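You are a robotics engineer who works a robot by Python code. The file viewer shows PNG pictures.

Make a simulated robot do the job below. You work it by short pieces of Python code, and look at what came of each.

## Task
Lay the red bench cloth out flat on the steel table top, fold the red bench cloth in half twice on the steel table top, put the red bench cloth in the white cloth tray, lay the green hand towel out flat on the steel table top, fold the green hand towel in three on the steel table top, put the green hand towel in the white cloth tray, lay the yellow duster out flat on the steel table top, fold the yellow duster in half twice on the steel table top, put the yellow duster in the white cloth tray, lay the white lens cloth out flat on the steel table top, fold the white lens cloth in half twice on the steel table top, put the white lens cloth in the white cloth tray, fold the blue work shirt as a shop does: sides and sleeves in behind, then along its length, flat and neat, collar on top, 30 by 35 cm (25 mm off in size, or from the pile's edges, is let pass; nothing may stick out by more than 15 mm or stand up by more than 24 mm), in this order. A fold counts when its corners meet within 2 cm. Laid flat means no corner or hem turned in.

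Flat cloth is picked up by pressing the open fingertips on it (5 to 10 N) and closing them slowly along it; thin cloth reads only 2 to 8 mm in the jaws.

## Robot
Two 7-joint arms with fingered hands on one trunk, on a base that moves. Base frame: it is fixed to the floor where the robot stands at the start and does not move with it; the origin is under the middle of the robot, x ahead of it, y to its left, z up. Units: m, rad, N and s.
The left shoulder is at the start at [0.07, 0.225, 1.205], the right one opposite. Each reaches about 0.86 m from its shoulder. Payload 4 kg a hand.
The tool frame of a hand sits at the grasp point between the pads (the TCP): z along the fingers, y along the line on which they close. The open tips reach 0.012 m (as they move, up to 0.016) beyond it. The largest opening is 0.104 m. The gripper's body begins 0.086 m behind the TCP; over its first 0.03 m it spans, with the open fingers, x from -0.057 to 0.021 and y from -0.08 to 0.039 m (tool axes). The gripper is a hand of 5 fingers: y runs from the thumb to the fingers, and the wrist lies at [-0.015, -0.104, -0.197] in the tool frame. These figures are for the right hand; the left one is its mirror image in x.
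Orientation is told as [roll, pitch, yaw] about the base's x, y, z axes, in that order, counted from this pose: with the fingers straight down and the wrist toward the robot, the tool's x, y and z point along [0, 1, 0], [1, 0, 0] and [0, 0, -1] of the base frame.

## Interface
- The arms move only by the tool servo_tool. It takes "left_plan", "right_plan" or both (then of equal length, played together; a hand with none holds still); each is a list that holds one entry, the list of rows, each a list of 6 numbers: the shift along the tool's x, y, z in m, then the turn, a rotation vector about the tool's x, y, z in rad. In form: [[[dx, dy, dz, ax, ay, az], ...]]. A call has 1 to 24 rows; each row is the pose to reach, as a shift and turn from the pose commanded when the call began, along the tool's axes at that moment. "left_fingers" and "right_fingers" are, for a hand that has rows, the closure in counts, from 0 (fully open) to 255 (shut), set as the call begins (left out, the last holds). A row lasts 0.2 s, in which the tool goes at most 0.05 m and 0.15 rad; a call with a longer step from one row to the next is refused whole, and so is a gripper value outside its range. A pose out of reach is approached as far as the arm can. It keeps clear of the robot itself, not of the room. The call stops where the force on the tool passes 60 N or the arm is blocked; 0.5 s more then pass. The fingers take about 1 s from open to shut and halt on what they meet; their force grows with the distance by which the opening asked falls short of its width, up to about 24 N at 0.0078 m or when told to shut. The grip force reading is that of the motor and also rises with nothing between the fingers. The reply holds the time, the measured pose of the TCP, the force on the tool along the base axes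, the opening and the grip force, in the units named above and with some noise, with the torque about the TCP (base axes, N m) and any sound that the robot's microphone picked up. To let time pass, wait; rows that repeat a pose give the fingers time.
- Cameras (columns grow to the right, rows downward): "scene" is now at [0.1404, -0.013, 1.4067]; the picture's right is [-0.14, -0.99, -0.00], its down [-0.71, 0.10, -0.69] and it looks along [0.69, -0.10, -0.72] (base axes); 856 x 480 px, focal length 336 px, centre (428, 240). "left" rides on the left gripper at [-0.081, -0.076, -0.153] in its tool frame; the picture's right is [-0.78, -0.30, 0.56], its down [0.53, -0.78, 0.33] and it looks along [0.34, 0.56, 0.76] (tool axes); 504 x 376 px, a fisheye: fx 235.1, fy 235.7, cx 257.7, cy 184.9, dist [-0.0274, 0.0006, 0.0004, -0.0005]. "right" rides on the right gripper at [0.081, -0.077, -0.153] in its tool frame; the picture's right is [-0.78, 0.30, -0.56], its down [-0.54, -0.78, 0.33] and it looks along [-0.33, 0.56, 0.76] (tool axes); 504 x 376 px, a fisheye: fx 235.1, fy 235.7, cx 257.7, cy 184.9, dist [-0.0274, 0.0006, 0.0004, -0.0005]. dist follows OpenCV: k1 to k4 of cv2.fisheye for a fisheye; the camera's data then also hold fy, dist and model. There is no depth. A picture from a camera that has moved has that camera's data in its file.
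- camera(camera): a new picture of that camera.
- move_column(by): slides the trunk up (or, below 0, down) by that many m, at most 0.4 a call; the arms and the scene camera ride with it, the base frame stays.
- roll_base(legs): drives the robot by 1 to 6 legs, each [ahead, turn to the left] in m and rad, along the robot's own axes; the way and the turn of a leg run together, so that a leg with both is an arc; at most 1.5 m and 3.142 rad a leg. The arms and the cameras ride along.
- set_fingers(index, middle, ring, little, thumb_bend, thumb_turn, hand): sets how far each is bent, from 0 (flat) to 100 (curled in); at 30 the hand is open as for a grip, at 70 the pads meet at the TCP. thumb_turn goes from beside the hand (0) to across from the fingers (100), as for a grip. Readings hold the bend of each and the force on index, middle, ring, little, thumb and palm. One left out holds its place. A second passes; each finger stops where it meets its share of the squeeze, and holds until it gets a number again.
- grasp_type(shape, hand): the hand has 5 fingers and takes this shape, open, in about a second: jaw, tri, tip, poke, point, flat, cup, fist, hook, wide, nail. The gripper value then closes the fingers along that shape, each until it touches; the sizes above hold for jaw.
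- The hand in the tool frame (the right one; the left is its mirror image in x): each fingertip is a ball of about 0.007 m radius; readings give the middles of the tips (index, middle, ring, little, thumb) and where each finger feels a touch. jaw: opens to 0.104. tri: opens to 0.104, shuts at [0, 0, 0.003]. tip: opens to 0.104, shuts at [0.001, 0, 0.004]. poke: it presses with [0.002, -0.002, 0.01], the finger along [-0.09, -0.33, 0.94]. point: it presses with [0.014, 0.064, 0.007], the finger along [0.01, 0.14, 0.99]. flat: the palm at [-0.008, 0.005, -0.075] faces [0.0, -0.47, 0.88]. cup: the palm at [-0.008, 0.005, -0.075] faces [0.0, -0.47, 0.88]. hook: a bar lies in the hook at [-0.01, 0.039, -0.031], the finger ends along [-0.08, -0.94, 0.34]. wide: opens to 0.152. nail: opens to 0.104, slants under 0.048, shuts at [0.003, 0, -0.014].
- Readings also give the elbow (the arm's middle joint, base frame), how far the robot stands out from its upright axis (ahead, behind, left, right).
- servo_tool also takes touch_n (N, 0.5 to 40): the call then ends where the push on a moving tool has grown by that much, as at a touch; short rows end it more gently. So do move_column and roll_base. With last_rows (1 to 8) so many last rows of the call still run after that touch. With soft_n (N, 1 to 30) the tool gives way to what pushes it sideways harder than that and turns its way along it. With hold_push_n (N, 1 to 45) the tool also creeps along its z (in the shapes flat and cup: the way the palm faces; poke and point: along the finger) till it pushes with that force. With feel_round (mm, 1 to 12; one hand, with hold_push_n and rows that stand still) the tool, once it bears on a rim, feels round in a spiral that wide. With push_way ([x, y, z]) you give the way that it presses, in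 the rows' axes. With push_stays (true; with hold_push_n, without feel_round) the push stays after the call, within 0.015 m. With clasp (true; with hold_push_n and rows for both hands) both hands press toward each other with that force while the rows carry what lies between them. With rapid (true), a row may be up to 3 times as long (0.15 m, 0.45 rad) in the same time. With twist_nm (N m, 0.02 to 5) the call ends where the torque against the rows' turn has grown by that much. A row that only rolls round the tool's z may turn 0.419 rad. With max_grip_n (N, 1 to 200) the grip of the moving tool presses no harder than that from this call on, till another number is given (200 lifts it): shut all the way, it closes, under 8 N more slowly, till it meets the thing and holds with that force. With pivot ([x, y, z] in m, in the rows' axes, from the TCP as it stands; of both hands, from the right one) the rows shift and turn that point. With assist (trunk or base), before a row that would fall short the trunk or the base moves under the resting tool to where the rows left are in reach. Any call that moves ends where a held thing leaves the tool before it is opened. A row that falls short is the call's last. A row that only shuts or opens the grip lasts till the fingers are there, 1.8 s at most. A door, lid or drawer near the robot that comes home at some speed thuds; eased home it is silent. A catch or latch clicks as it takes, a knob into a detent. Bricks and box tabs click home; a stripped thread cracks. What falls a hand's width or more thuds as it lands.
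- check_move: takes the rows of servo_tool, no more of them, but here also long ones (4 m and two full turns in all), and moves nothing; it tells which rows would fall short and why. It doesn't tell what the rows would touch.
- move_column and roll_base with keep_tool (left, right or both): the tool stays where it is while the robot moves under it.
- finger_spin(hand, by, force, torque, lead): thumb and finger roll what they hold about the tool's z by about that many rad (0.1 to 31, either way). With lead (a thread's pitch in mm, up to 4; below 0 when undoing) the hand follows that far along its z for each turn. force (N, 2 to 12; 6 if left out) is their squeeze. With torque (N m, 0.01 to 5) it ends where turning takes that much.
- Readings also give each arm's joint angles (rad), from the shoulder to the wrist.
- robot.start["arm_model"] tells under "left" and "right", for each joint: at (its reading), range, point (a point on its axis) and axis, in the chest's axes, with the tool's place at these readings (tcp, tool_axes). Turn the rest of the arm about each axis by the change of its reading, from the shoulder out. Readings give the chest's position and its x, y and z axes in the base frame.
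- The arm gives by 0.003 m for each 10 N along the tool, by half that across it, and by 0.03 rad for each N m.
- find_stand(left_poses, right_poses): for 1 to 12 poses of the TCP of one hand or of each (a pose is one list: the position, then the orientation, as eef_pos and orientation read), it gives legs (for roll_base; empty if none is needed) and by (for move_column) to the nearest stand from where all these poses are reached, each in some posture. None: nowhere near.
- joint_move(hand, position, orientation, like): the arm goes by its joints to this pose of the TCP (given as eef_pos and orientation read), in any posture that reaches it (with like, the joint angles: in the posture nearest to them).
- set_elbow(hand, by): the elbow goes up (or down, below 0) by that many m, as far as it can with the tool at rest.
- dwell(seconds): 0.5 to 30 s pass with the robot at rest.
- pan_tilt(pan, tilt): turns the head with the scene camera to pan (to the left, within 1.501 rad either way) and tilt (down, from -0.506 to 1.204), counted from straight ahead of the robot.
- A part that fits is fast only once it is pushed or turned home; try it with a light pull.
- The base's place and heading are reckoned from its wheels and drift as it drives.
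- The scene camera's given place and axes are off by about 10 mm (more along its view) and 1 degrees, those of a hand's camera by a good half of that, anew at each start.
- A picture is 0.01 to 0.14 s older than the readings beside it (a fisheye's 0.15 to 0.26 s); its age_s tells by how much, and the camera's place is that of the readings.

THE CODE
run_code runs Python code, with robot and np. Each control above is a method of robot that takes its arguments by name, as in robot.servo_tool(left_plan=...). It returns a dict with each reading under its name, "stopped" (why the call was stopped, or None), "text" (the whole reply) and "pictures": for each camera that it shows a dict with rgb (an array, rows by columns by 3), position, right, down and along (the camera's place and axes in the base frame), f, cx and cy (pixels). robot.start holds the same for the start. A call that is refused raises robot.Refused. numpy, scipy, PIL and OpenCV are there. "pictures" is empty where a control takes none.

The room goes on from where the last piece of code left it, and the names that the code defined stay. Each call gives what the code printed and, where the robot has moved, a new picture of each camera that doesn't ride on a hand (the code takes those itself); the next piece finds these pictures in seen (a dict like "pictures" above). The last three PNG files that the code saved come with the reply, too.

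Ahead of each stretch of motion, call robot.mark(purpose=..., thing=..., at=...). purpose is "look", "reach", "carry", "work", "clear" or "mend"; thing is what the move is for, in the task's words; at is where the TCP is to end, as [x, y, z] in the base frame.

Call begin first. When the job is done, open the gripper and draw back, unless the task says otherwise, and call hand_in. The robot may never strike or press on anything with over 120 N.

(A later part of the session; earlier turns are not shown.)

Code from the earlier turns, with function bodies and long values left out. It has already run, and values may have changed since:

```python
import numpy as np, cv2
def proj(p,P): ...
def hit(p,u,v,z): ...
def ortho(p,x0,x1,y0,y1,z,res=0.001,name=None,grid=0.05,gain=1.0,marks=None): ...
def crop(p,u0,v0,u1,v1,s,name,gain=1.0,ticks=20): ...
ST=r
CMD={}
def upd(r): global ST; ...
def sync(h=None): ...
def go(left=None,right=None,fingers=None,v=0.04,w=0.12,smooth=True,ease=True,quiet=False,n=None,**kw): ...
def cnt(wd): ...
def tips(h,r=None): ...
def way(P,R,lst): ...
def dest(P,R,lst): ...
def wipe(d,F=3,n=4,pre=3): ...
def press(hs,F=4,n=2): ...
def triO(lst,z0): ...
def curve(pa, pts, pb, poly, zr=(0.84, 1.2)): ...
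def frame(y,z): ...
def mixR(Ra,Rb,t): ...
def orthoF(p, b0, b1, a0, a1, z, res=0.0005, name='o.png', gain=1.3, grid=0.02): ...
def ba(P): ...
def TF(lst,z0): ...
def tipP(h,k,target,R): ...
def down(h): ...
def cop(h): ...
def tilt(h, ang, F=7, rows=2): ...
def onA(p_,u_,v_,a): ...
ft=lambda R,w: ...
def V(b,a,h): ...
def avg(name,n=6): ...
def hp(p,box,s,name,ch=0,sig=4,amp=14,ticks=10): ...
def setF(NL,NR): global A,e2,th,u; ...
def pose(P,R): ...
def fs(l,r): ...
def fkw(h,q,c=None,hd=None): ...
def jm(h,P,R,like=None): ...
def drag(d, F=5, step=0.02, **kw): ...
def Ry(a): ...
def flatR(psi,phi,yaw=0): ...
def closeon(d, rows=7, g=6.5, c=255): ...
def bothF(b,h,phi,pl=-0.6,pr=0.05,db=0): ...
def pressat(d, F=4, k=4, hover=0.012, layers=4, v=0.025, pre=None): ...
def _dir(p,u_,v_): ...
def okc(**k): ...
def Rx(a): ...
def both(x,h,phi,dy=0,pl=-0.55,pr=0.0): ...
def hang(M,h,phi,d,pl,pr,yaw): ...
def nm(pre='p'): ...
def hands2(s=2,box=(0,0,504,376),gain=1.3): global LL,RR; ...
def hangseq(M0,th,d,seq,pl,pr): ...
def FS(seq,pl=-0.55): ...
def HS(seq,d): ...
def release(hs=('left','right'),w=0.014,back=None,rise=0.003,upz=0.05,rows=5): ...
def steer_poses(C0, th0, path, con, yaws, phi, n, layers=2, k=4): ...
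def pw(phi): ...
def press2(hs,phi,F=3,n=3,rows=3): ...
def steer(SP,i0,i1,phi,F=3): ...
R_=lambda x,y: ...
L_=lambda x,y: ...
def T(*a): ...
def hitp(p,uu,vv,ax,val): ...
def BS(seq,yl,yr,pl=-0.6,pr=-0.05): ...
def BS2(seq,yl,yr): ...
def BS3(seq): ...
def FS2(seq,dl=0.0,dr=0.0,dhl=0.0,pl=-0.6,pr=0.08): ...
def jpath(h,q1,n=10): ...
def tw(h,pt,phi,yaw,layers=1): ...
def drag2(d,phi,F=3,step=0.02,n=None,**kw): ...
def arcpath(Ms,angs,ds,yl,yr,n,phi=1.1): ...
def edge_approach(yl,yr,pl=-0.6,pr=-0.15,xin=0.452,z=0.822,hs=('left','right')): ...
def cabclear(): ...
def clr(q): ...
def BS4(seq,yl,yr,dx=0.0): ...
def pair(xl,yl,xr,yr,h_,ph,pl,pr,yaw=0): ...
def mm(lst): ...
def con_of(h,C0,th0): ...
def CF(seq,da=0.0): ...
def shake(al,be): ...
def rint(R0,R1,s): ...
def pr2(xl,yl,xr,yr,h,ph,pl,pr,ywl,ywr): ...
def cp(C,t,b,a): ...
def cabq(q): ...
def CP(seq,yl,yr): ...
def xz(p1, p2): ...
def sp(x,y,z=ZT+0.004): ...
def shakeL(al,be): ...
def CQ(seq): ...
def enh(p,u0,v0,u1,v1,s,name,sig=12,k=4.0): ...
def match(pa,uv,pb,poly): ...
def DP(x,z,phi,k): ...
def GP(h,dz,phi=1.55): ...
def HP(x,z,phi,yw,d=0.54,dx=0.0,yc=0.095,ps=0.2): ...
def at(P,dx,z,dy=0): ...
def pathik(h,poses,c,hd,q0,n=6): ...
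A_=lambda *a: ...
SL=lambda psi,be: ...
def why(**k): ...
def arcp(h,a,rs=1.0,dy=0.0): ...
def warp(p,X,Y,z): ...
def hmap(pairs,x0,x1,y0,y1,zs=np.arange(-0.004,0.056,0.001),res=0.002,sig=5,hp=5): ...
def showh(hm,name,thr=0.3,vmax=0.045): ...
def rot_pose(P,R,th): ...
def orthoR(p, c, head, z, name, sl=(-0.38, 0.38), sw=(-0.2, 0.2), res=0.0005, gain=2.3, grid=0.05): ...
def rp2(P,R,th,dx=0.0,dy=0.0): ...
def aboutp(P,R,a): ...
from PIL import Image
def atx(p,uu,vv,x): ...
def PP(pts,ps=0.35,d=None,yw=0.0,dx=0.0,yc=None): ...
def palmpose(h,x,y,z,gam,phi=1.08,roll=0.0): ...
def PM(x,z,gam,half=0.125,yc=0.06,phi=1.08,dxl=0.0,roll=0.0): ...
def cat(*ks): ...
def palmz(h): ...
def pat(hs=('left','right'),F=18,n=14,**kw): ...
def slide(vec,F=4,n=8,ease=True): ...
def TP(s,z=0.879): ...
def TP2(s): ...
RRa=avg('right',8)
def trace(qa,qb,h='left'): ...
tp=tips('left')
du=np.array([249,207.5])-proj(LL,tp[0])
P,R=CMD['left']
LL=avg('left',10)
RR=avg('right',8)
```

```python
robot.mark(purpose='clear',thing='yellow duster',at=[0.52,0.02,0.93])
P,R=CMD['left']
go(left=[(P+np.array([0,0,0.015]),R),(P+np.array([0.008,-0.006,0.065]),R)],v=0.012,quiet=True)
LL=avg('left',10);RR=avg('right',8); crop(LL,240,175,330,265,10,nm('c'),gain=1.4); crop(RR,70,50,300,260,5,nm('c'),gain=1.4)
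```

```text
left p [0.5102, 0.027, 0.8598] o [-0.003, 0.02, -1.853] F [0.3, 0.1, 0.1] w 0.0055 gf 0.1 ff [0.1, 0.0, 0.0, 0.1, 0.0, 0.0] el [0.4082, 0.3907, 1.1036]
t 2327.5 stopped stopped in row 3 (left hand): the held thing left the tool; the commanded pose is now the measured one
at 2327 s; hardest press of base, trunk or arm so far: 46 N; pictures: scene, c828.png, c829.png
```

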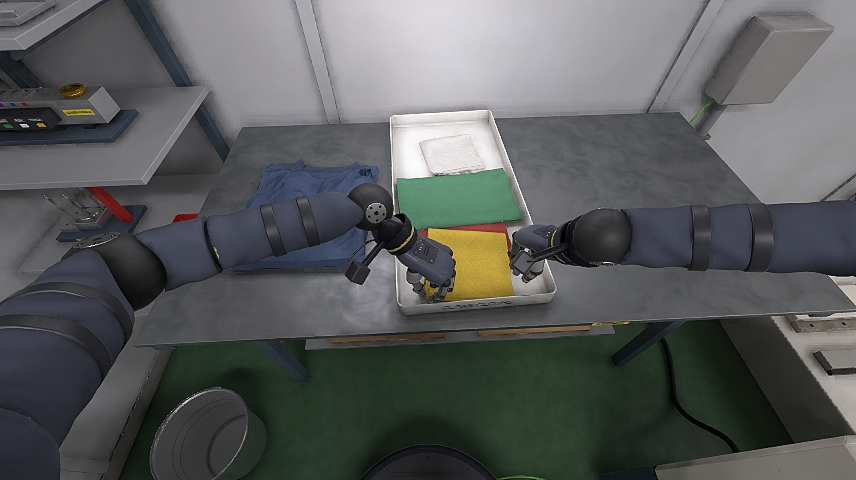

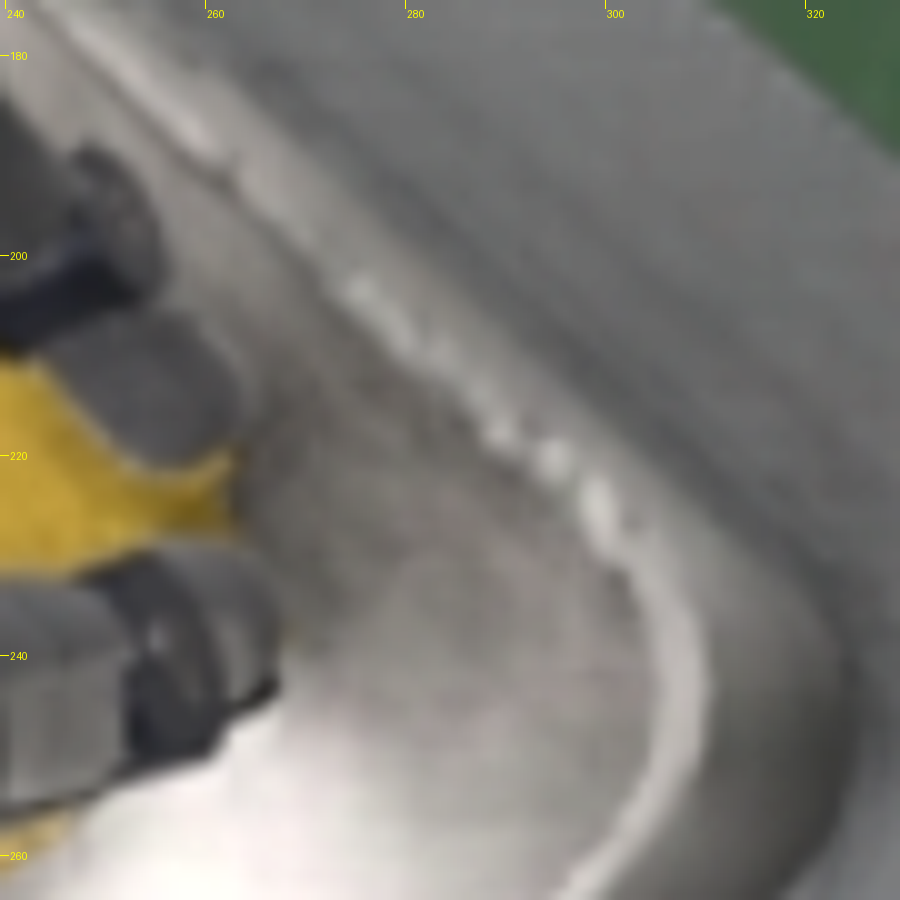

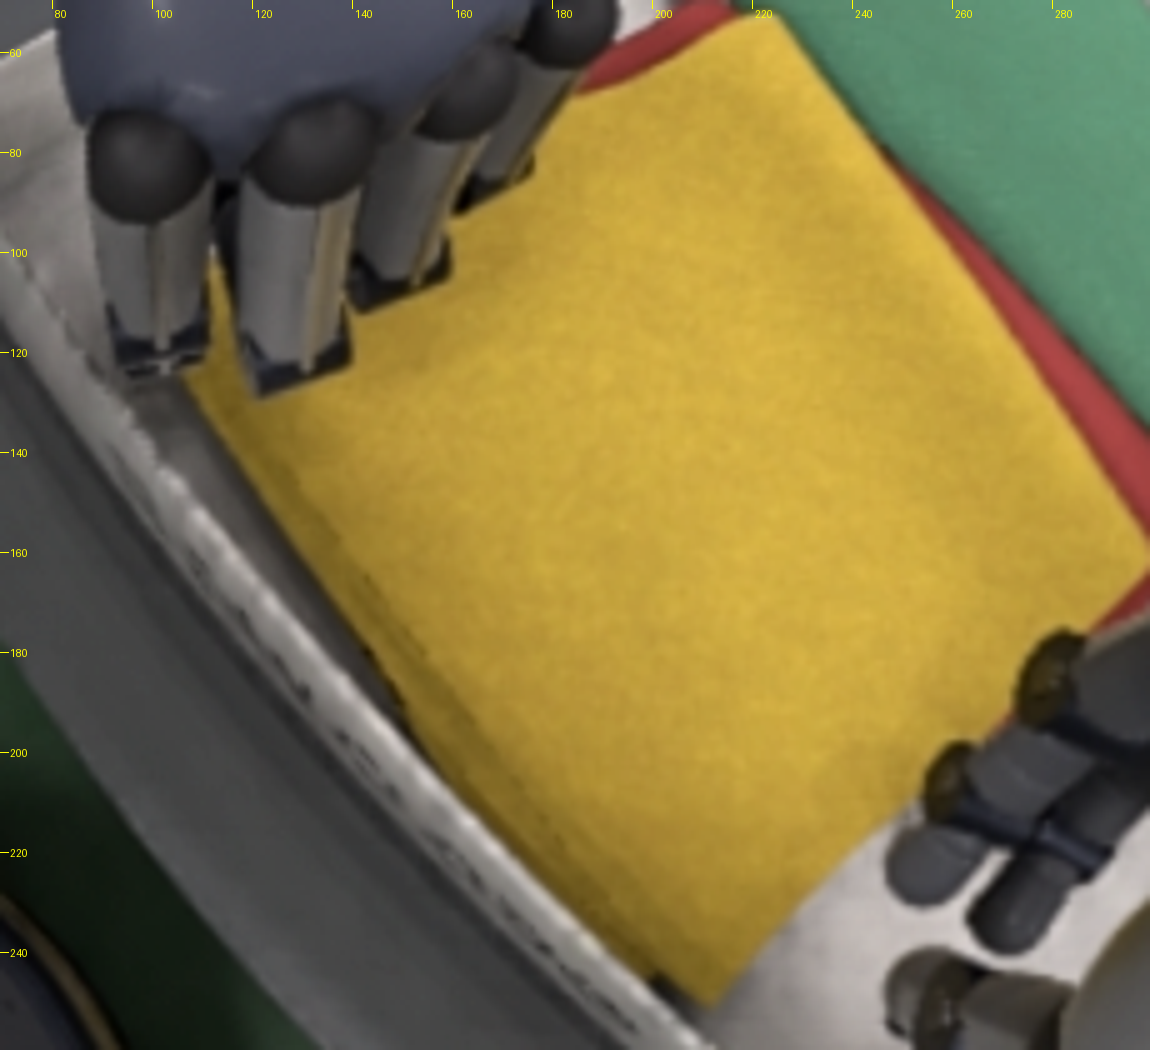

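```python
sync(); P,R=CMD['left']
go(left=[(P+np.array([0,0,0.015]),R),(P+np.array([0.008,-0.006,0.063]),R)],v=0.012,quiet=True)
LL=avg('left',10);RR=avg('right',8); crop(LL,240,175,330,265,10,nm('c'),gain=1.4); crop(RR,70,50,300,260,5,nm('c'),gain=1.4)
```

```text
at 2329 s; hardest press of base, trunk or arm so far: 46 N; pictures: scene, c830.png, c831.png
```

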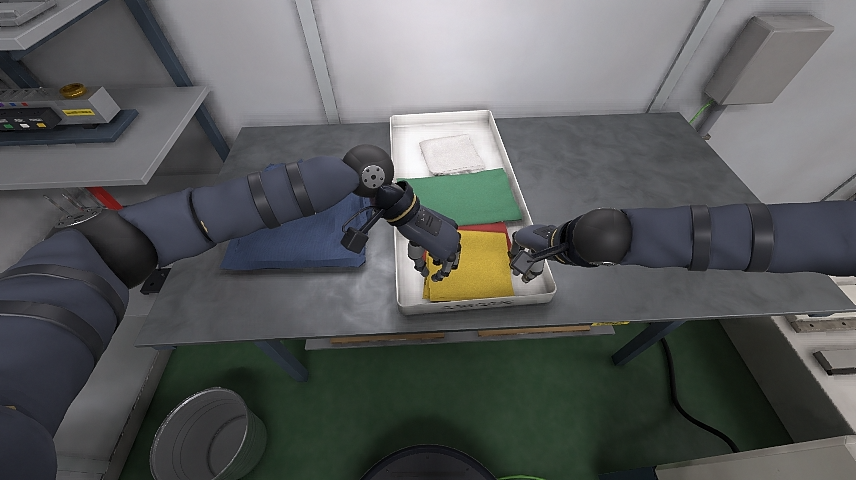

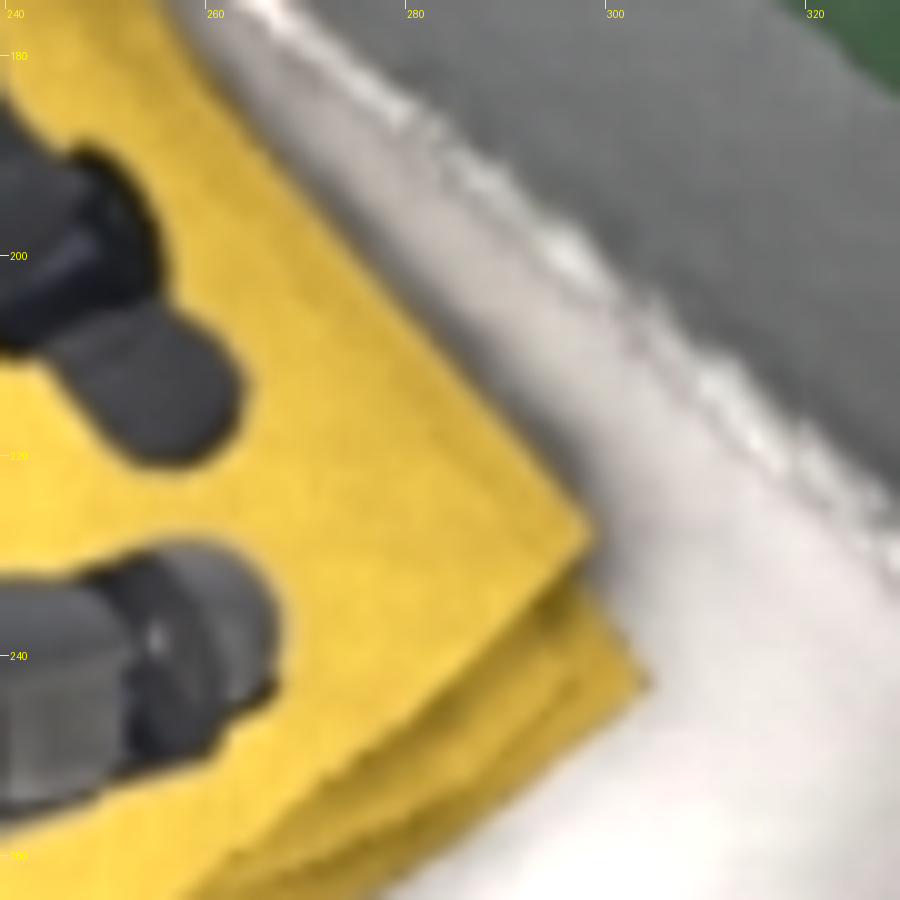

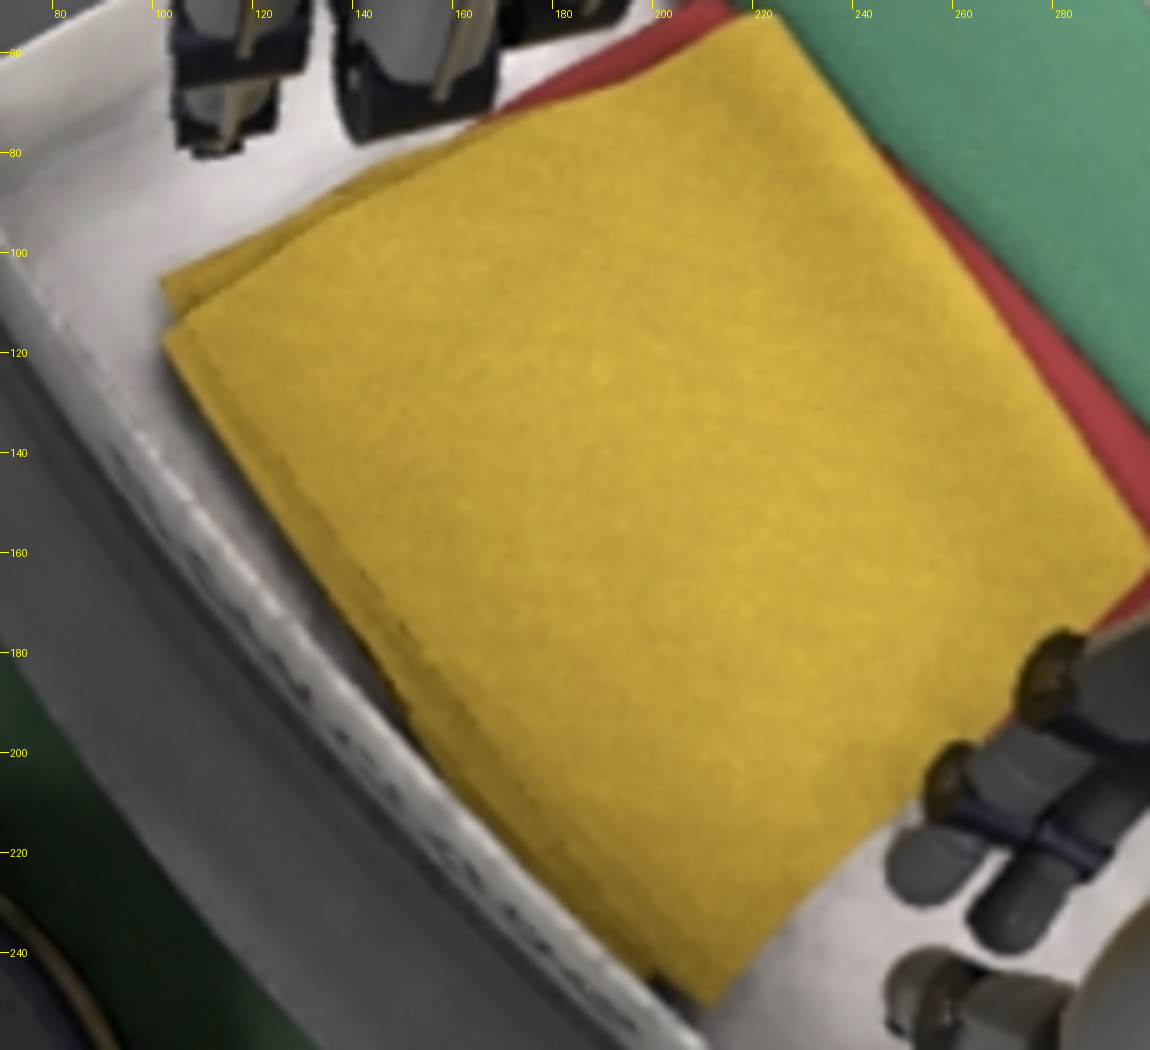

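```python
S=avg('scene',8)
a=hit(LL,305.3,243,0.848); b=hit(LL,299.5,227.5,0.853); print(np.round(a,4),np.round(b,4),np.linalg.norm(a-b))
a2=hit(RR,101.3,105.3,0.848); b2=hit(RR,101.8,116.5,0.853); print(np.round(a2,4),np.round(b2,4),np.linalg.norm(a2-b2))
A=T((LL,305.3,243),(RR,101.3,105.3)); B=T((LL,299.5,227.5),(RR,101.8,116.5)); print(np.linalg.norm(A-B))
crop(S,410,275,460,312,24,nm('c'),gain=1.2)
```

```text
[0.5116 0.0426 0.848 ] [0.5044 0.027  0.853 ] 0.017925322962917076
[0.5094 0.0389 0.848 ] [0.5026 0.024  0.853 ] 0.017070885919144164
[0.5115 0.0414 0.8442] [0.001, 0.001]
[0.5042 0.0258 0.85  ] [0.0008, 0.0008]
0.0181430676022708
at 2329 s; hardest press of base, trunk or arm so far: 46 N; pictures: c832.png
```

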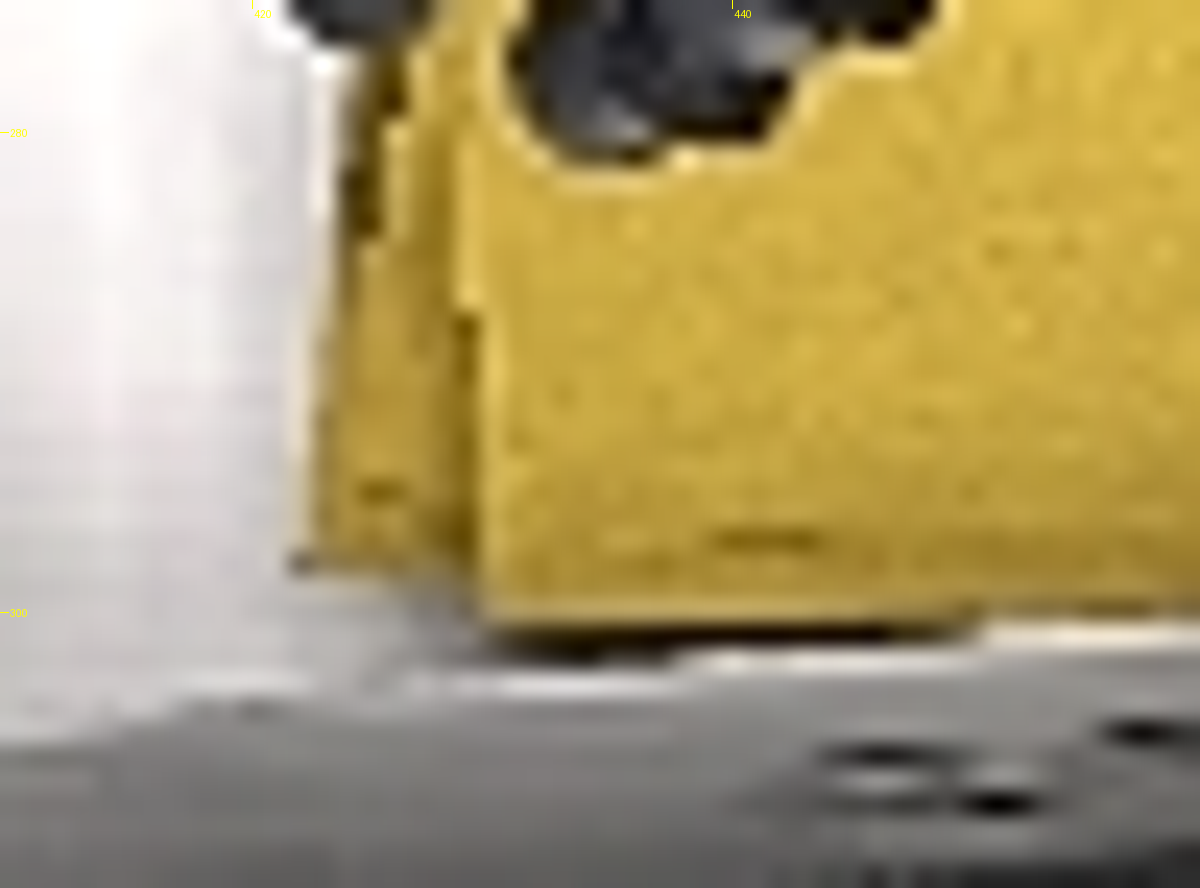

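```python
robot.mark(purpose='mend',thing='yellow duster',at=[0.511,0.026,0.857])
RL5=flatR(0,1.555,-1.93)
go(left=[(np.array([0.512,0.024,0.89]),RL5),(np.array([0.511,0.0255,0.866]),RL5)],fingers={'left':cnt(0.0125)},v=0.012,w=0.06,quiet=True)
print(np.round(tips('left')[[0,4]],4),ST['left_bend'],ST['left_shape'])
LL=avg('left',10); crop(LL,205,165,305,265,9,nm('c'),gain=1.5)
```

```text
[[0.505  0.0139 0.8618]
 [0.5159 0.0393 0.8623]] [65.0, 93.0, 95.0, 96.0, 65.0, 100.0] tip
at 2331 s; hardest press of base, trunk or arm so far: 46 N; pictures: scene, c833.png
```

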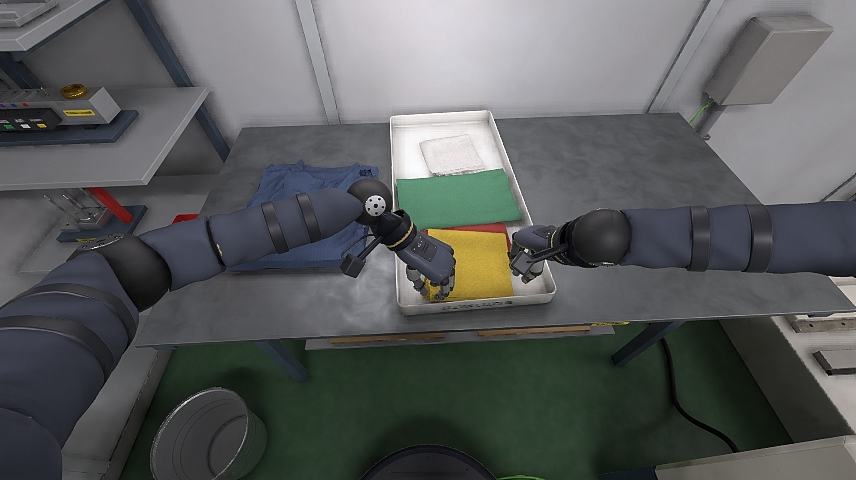

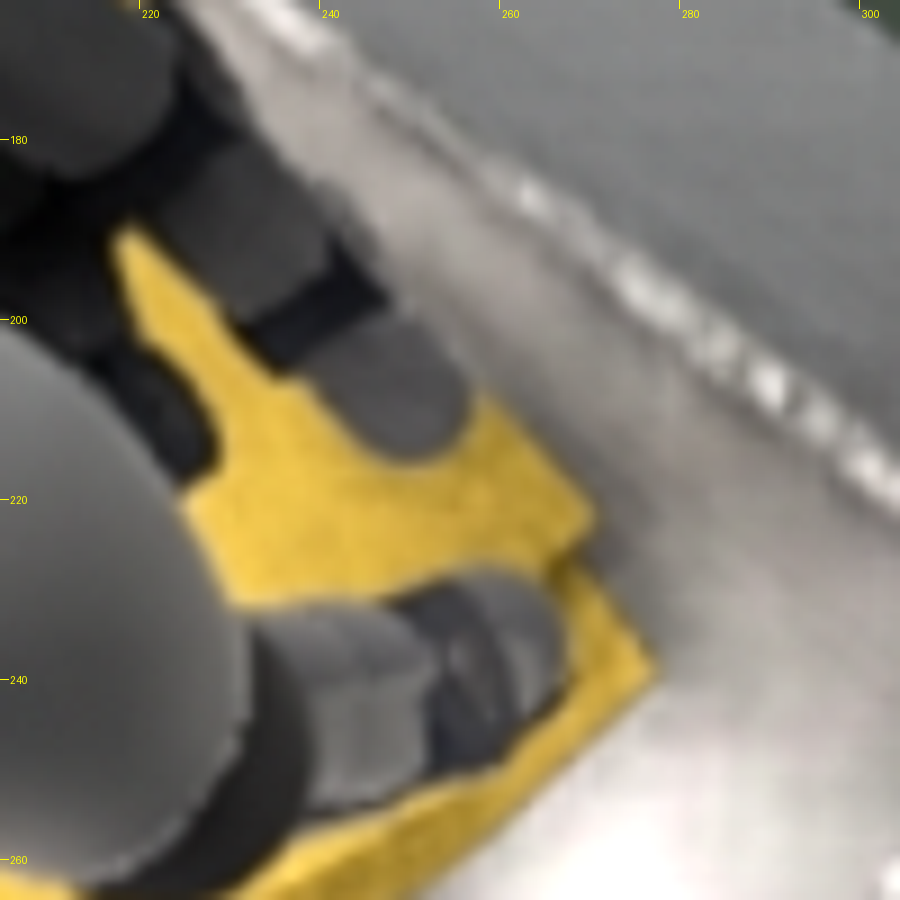

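```python
P,R=CMD['left']
go(left=[(np.array([P[0]+0.0005,P[1]-0.002,0.8625]),R)],n=2,quiet=True)
go(left=[(np.array([P[0]+0.0005,P[1]-0.002,0.853]),R)],n=6,touch_n=3.0,quiet=True); sync()
print(np.round(tips('left')[[0,4]],4),ST['left_force'],ST['left_ft_torque'],ST['left_bend'])
LL=avg('left',10); crop(LL,205,165,305,265,9,nm('c'),gain=1.5)
```

```text
left p [0.5108, 0.0238, 0.8578] o [-0.001, -0.017, -1.93] F [0.3, 0.1, 1.0] w 0.0126 gf 0.1 ff [0.1, 0.0, 0.0, 0.0, 0.1, 0.0] el [0.4066, 0.3825, 1.1016]
t 2333.4 stopped stopped in row 6 (left hand): the force on the tool changed by as much as was asked; the commanded pose now lies on the row's line, as far along as the tool got 
[[0.505  0.0128 0.8539]
 [0.516  0.0364 0.8541]] [0.3, 0.1, 1.0] [-0.01, -0.02, 0.0] [65.0, 93.0, 95.0, 96.0, 65.0, 100.0]
at 2333 s; hardest press of base, trunk or arm so far: 46 N; pictures: scene, c834.png
```

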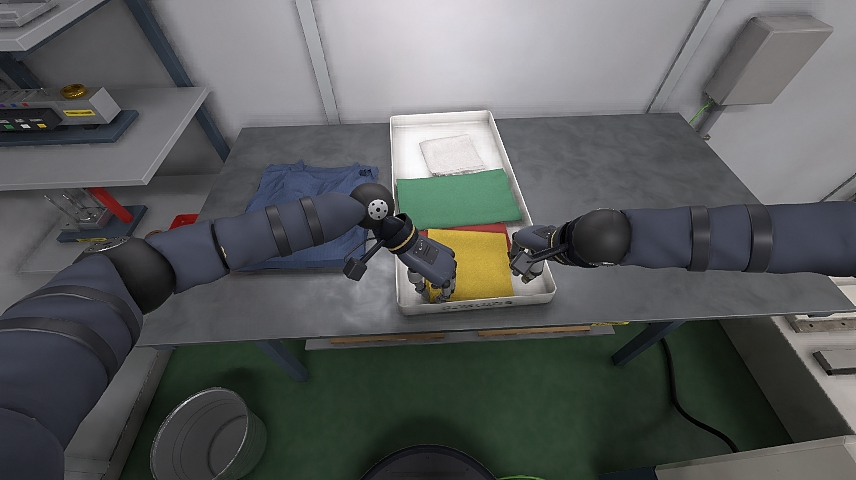

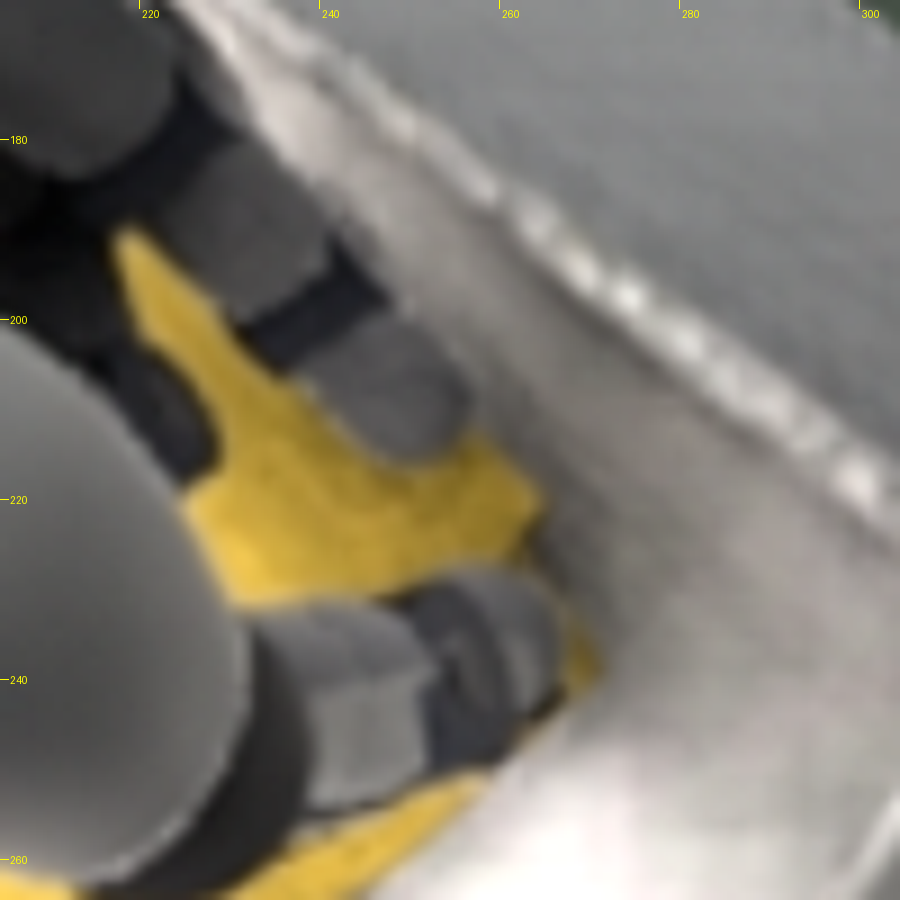

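```python
P,R=CMD['left']
go(left=[(P+np.array([0,0,-0.0007]),R)],n=2,quiet=True); print(ST['left_force'])
upd(robot.set_fingers(index=71.5,hand='left'))
print(np.round(tips('left')[[0,4]],4),ST['left_force'],ST['left_bend'])
LL=avg('left',10);RR=avg('right',8); crop(LL,205,165,305,265,9,nm('c'),gain=1.5); crop(RR,70,50,300,260,5,nm('c'),gain=1.4)
```

```text
[-0.4, 0.4, 2.2]
[[0.5051 0.0208 0.8542]
 [0.516  0.0364 0.8537]] [-0.4, 0.1, 2.3] [71.0, 93.0, 95.0, 96.0, 65.0, 100.0]
at 2335 s; hardest press of base, trunk or arm so far: 46 N; pictures: scene, c835.png, c836.png
```

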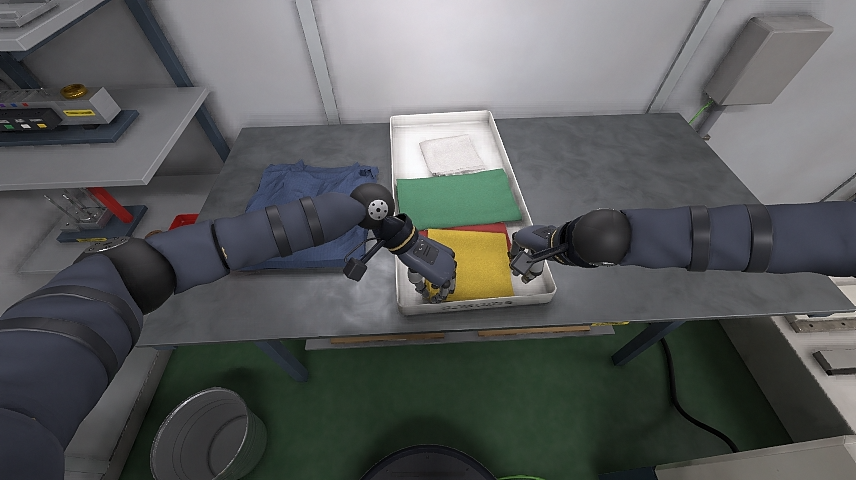

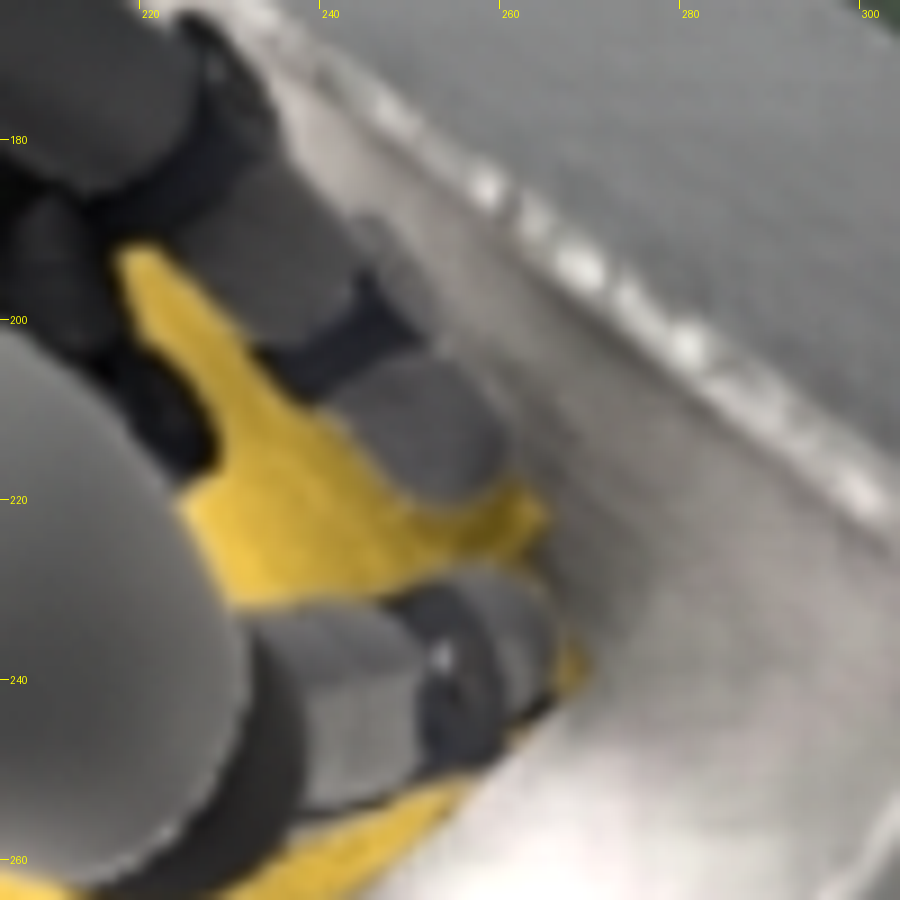

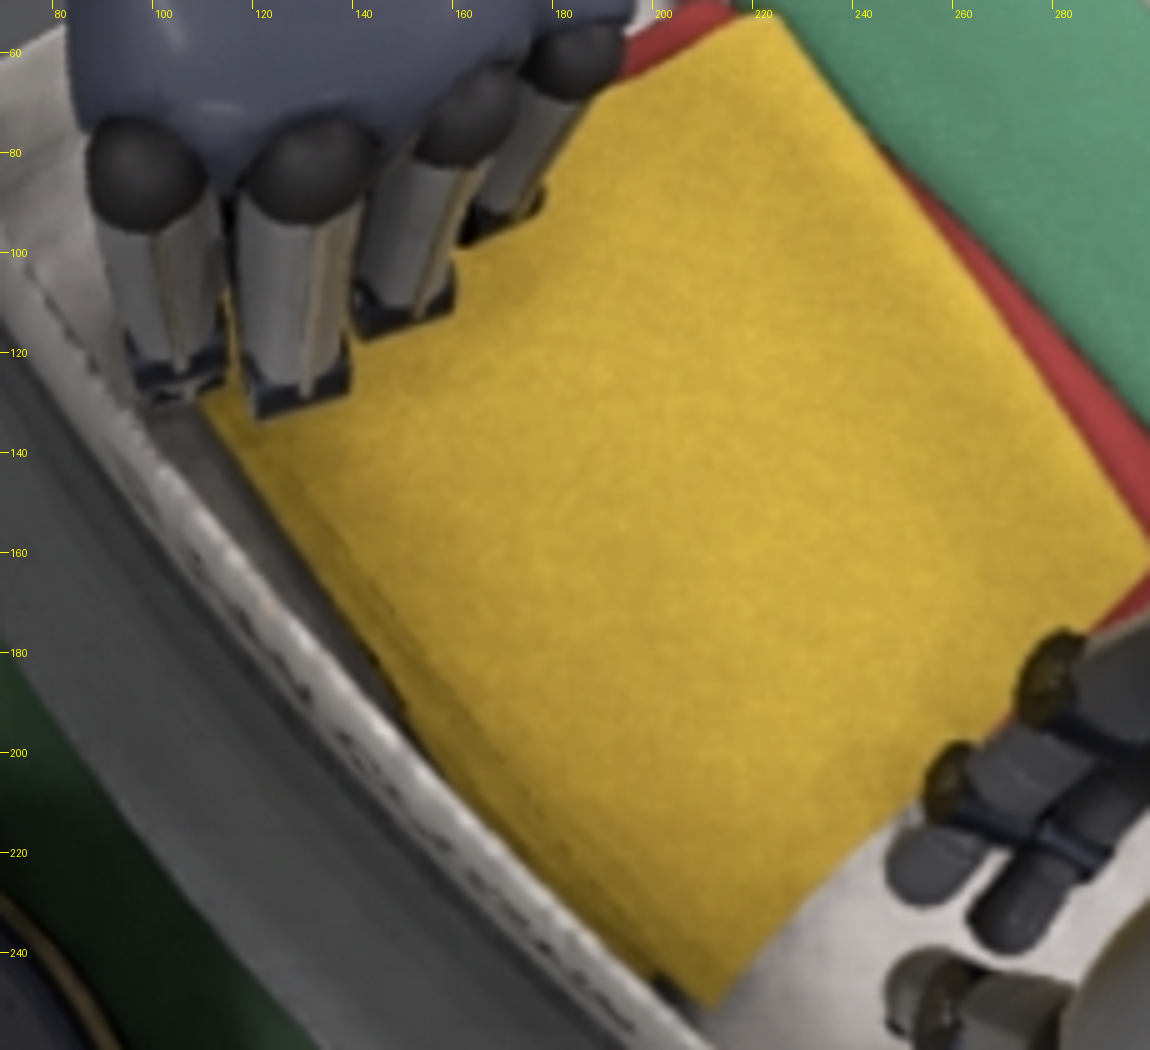

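```python
robot.mark(purpose='clear',thing='yellow duster',at=[0.52,0.02,0.93])
P,R=CMD['left']; tgt=[(P+np.array([0,0,0.015]),R),(P+np.array([0.008,-0.004,0.064]),R)]
go(left=tgt,v=0.012,quiet=True)
if ST['stopped']:
    sync(); go(left=tgt,v=0.012,quiet=True)
LL=avg('left',10);RR=avg('right',8); crop(LL,240,175,330,265,10,nm('c'),gain=1.4); crop(RR,85,85,135,135,18,nm('c'),gain=1.6)
print(LL.get('age_s'))
```

```text
left p [0.5105, 0.0229, 0.8666] o [-0.001, -0.019, -1.93] F [-0.4, -0.8, 1.2] w 0.0051 gf 0.1 ff [0.0, 0.0, 0.0, 0.0, 0.1, 0.0] el [0.4048, 0.3838, 1.0999]
t 2336.0 stopped stopped in row 4 (left hand): the held thing left the tool; the commanded pose is now the measured one 
0.239
at 2338 s; hardest press of base, trunk or arm so far: 46 N; pictures: scene, c837.png, c838.png
```

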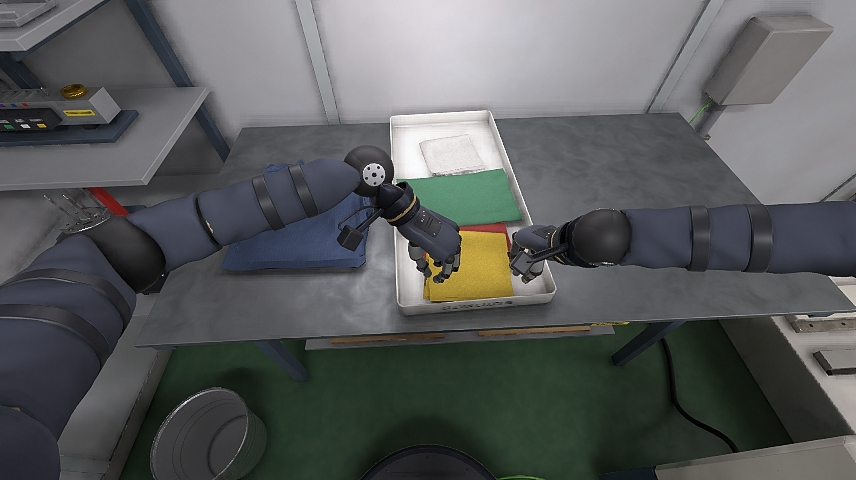

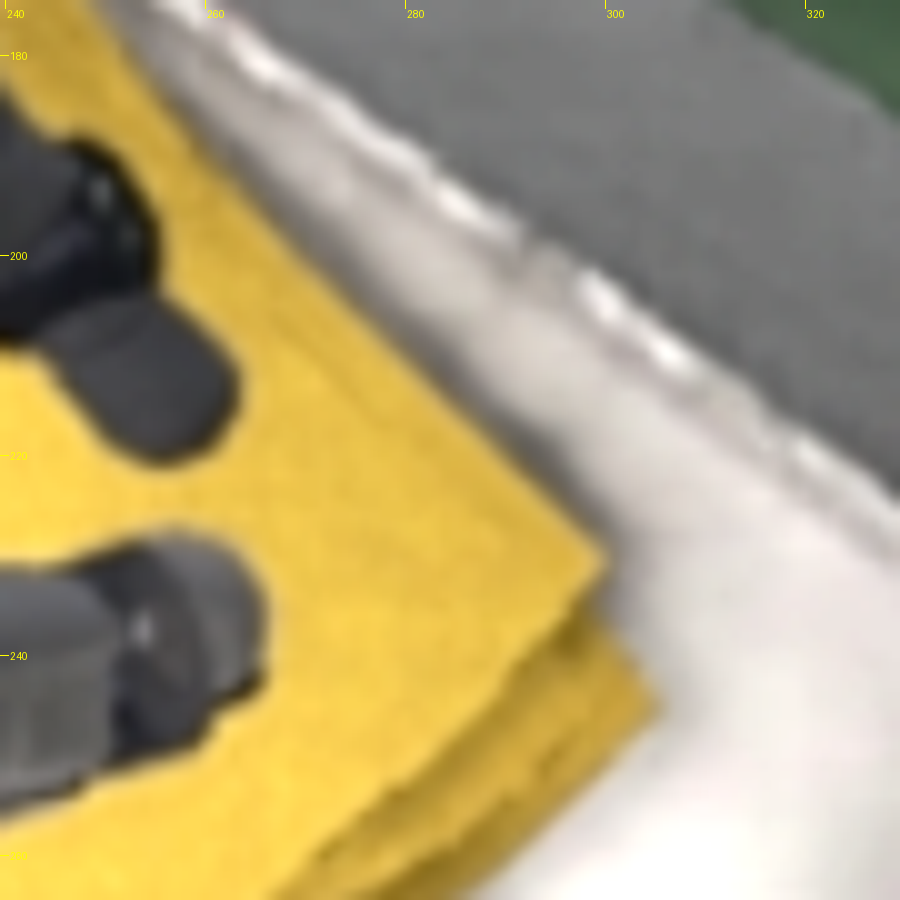

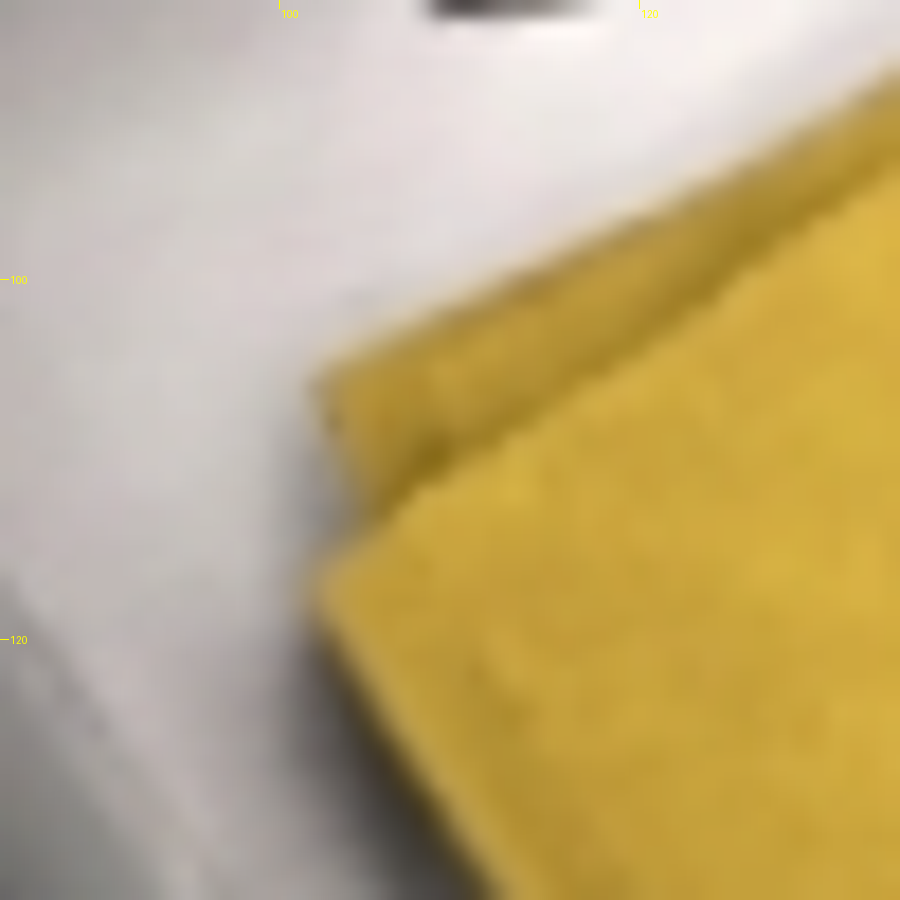

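```python
A=T((LL,306.3,245),(RR,101.6,105.6)); B=T((LL,300.8,230.6),(RR,101.4,117.0)); print(np.linalg.norm(A-B),np.linalg.norm((A-B)[:2]))
C=T((LL,300.5,246.5),(RR,107.5,105.8)); print(np.linalg.norm(C-B))
a=hit(LL,306.3,245,0.848); b=hit(LL,300.8,230.6,0.853); print(np.round(a,4),np.round(b,4),np.linalg.norm(a-b))
```

```text
[0.5116 0.0405 0.8448] [0.0012, 0.0012]
[0.5042 0.0261 0.8489] [0.0011, 0.0011]
0.016693561806006885 0.016164814958244057
[0.5171 0.0366 0.8449] [0.0014, 0.0014]
0.01709969323967499
[0.5122 0.0416 0.848 ] [0.5046 0.0279 0.853 ] 0.01644441281217157
at 2338 s; hardest press of base, trunk or arm so far: 46 N; pictures: none, as the robot has not moved
```

```python
im=RRa['rgb'].astype(float)[40:145,170:320].mean(2); lo,hi=np.percentile(im,[8,99.5])
from PIL import ImageDraw
o=np.clip((im-130)/(hi-130),0,1)*255
Image.fromarray(o.astype(np.uint8)).resize((1500,1050),Image.BICUBIC).save(nm('c'))
ortho(RRa,0.84,1.08,-0.17,0.10,0.852,res=0.0003,name=nm('o'),grid=0.02,gain=1.0)
endL=(np.array([0.44,0.30,1.02]),flatR(0,1.0,-0.3)); endR=(np.array([0.44,-0.24,1.02]),flatR(0,1.0,0.3))
pL=[(np.array([0.515,0.06,0.975]),rint(CMD['left'][1],endL[1],0.15)),(np.array([0.485,0.19,1.015]),rint(CMD['left'][1],endL[1],0.6)),endL]
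pR=[(np.array([0.535,-0.16,0.955]),CMD['right'][1]),(np.array([0.495,-0.20,1.0]),rint(CMD['right'][1],endR[1],0.5)),endR]
print(why(left=pL,right=pR))
```

```text
['left hand would fall short: row 3 (row 3: joint 4 at its end (1 is at the shoulder); short by 0.071 m and 0.419 rad; the last pose is in reach with the trunk moved by 0.05 m; with assist the robot looks for a place from which the ', 'right hand would fall short: row 3 (row 3: joint 4 at its end (1 is at the shoulder); short by 0.064 m and 0.297 rad; the last pose is in reach with the trunk moved by 0.05 m; with assist the robot looks for a place from which the']
at 2338 s; hardest press of base, trunk or arm so far: 46 N; pictures: scene, c839.png, o840.png
```

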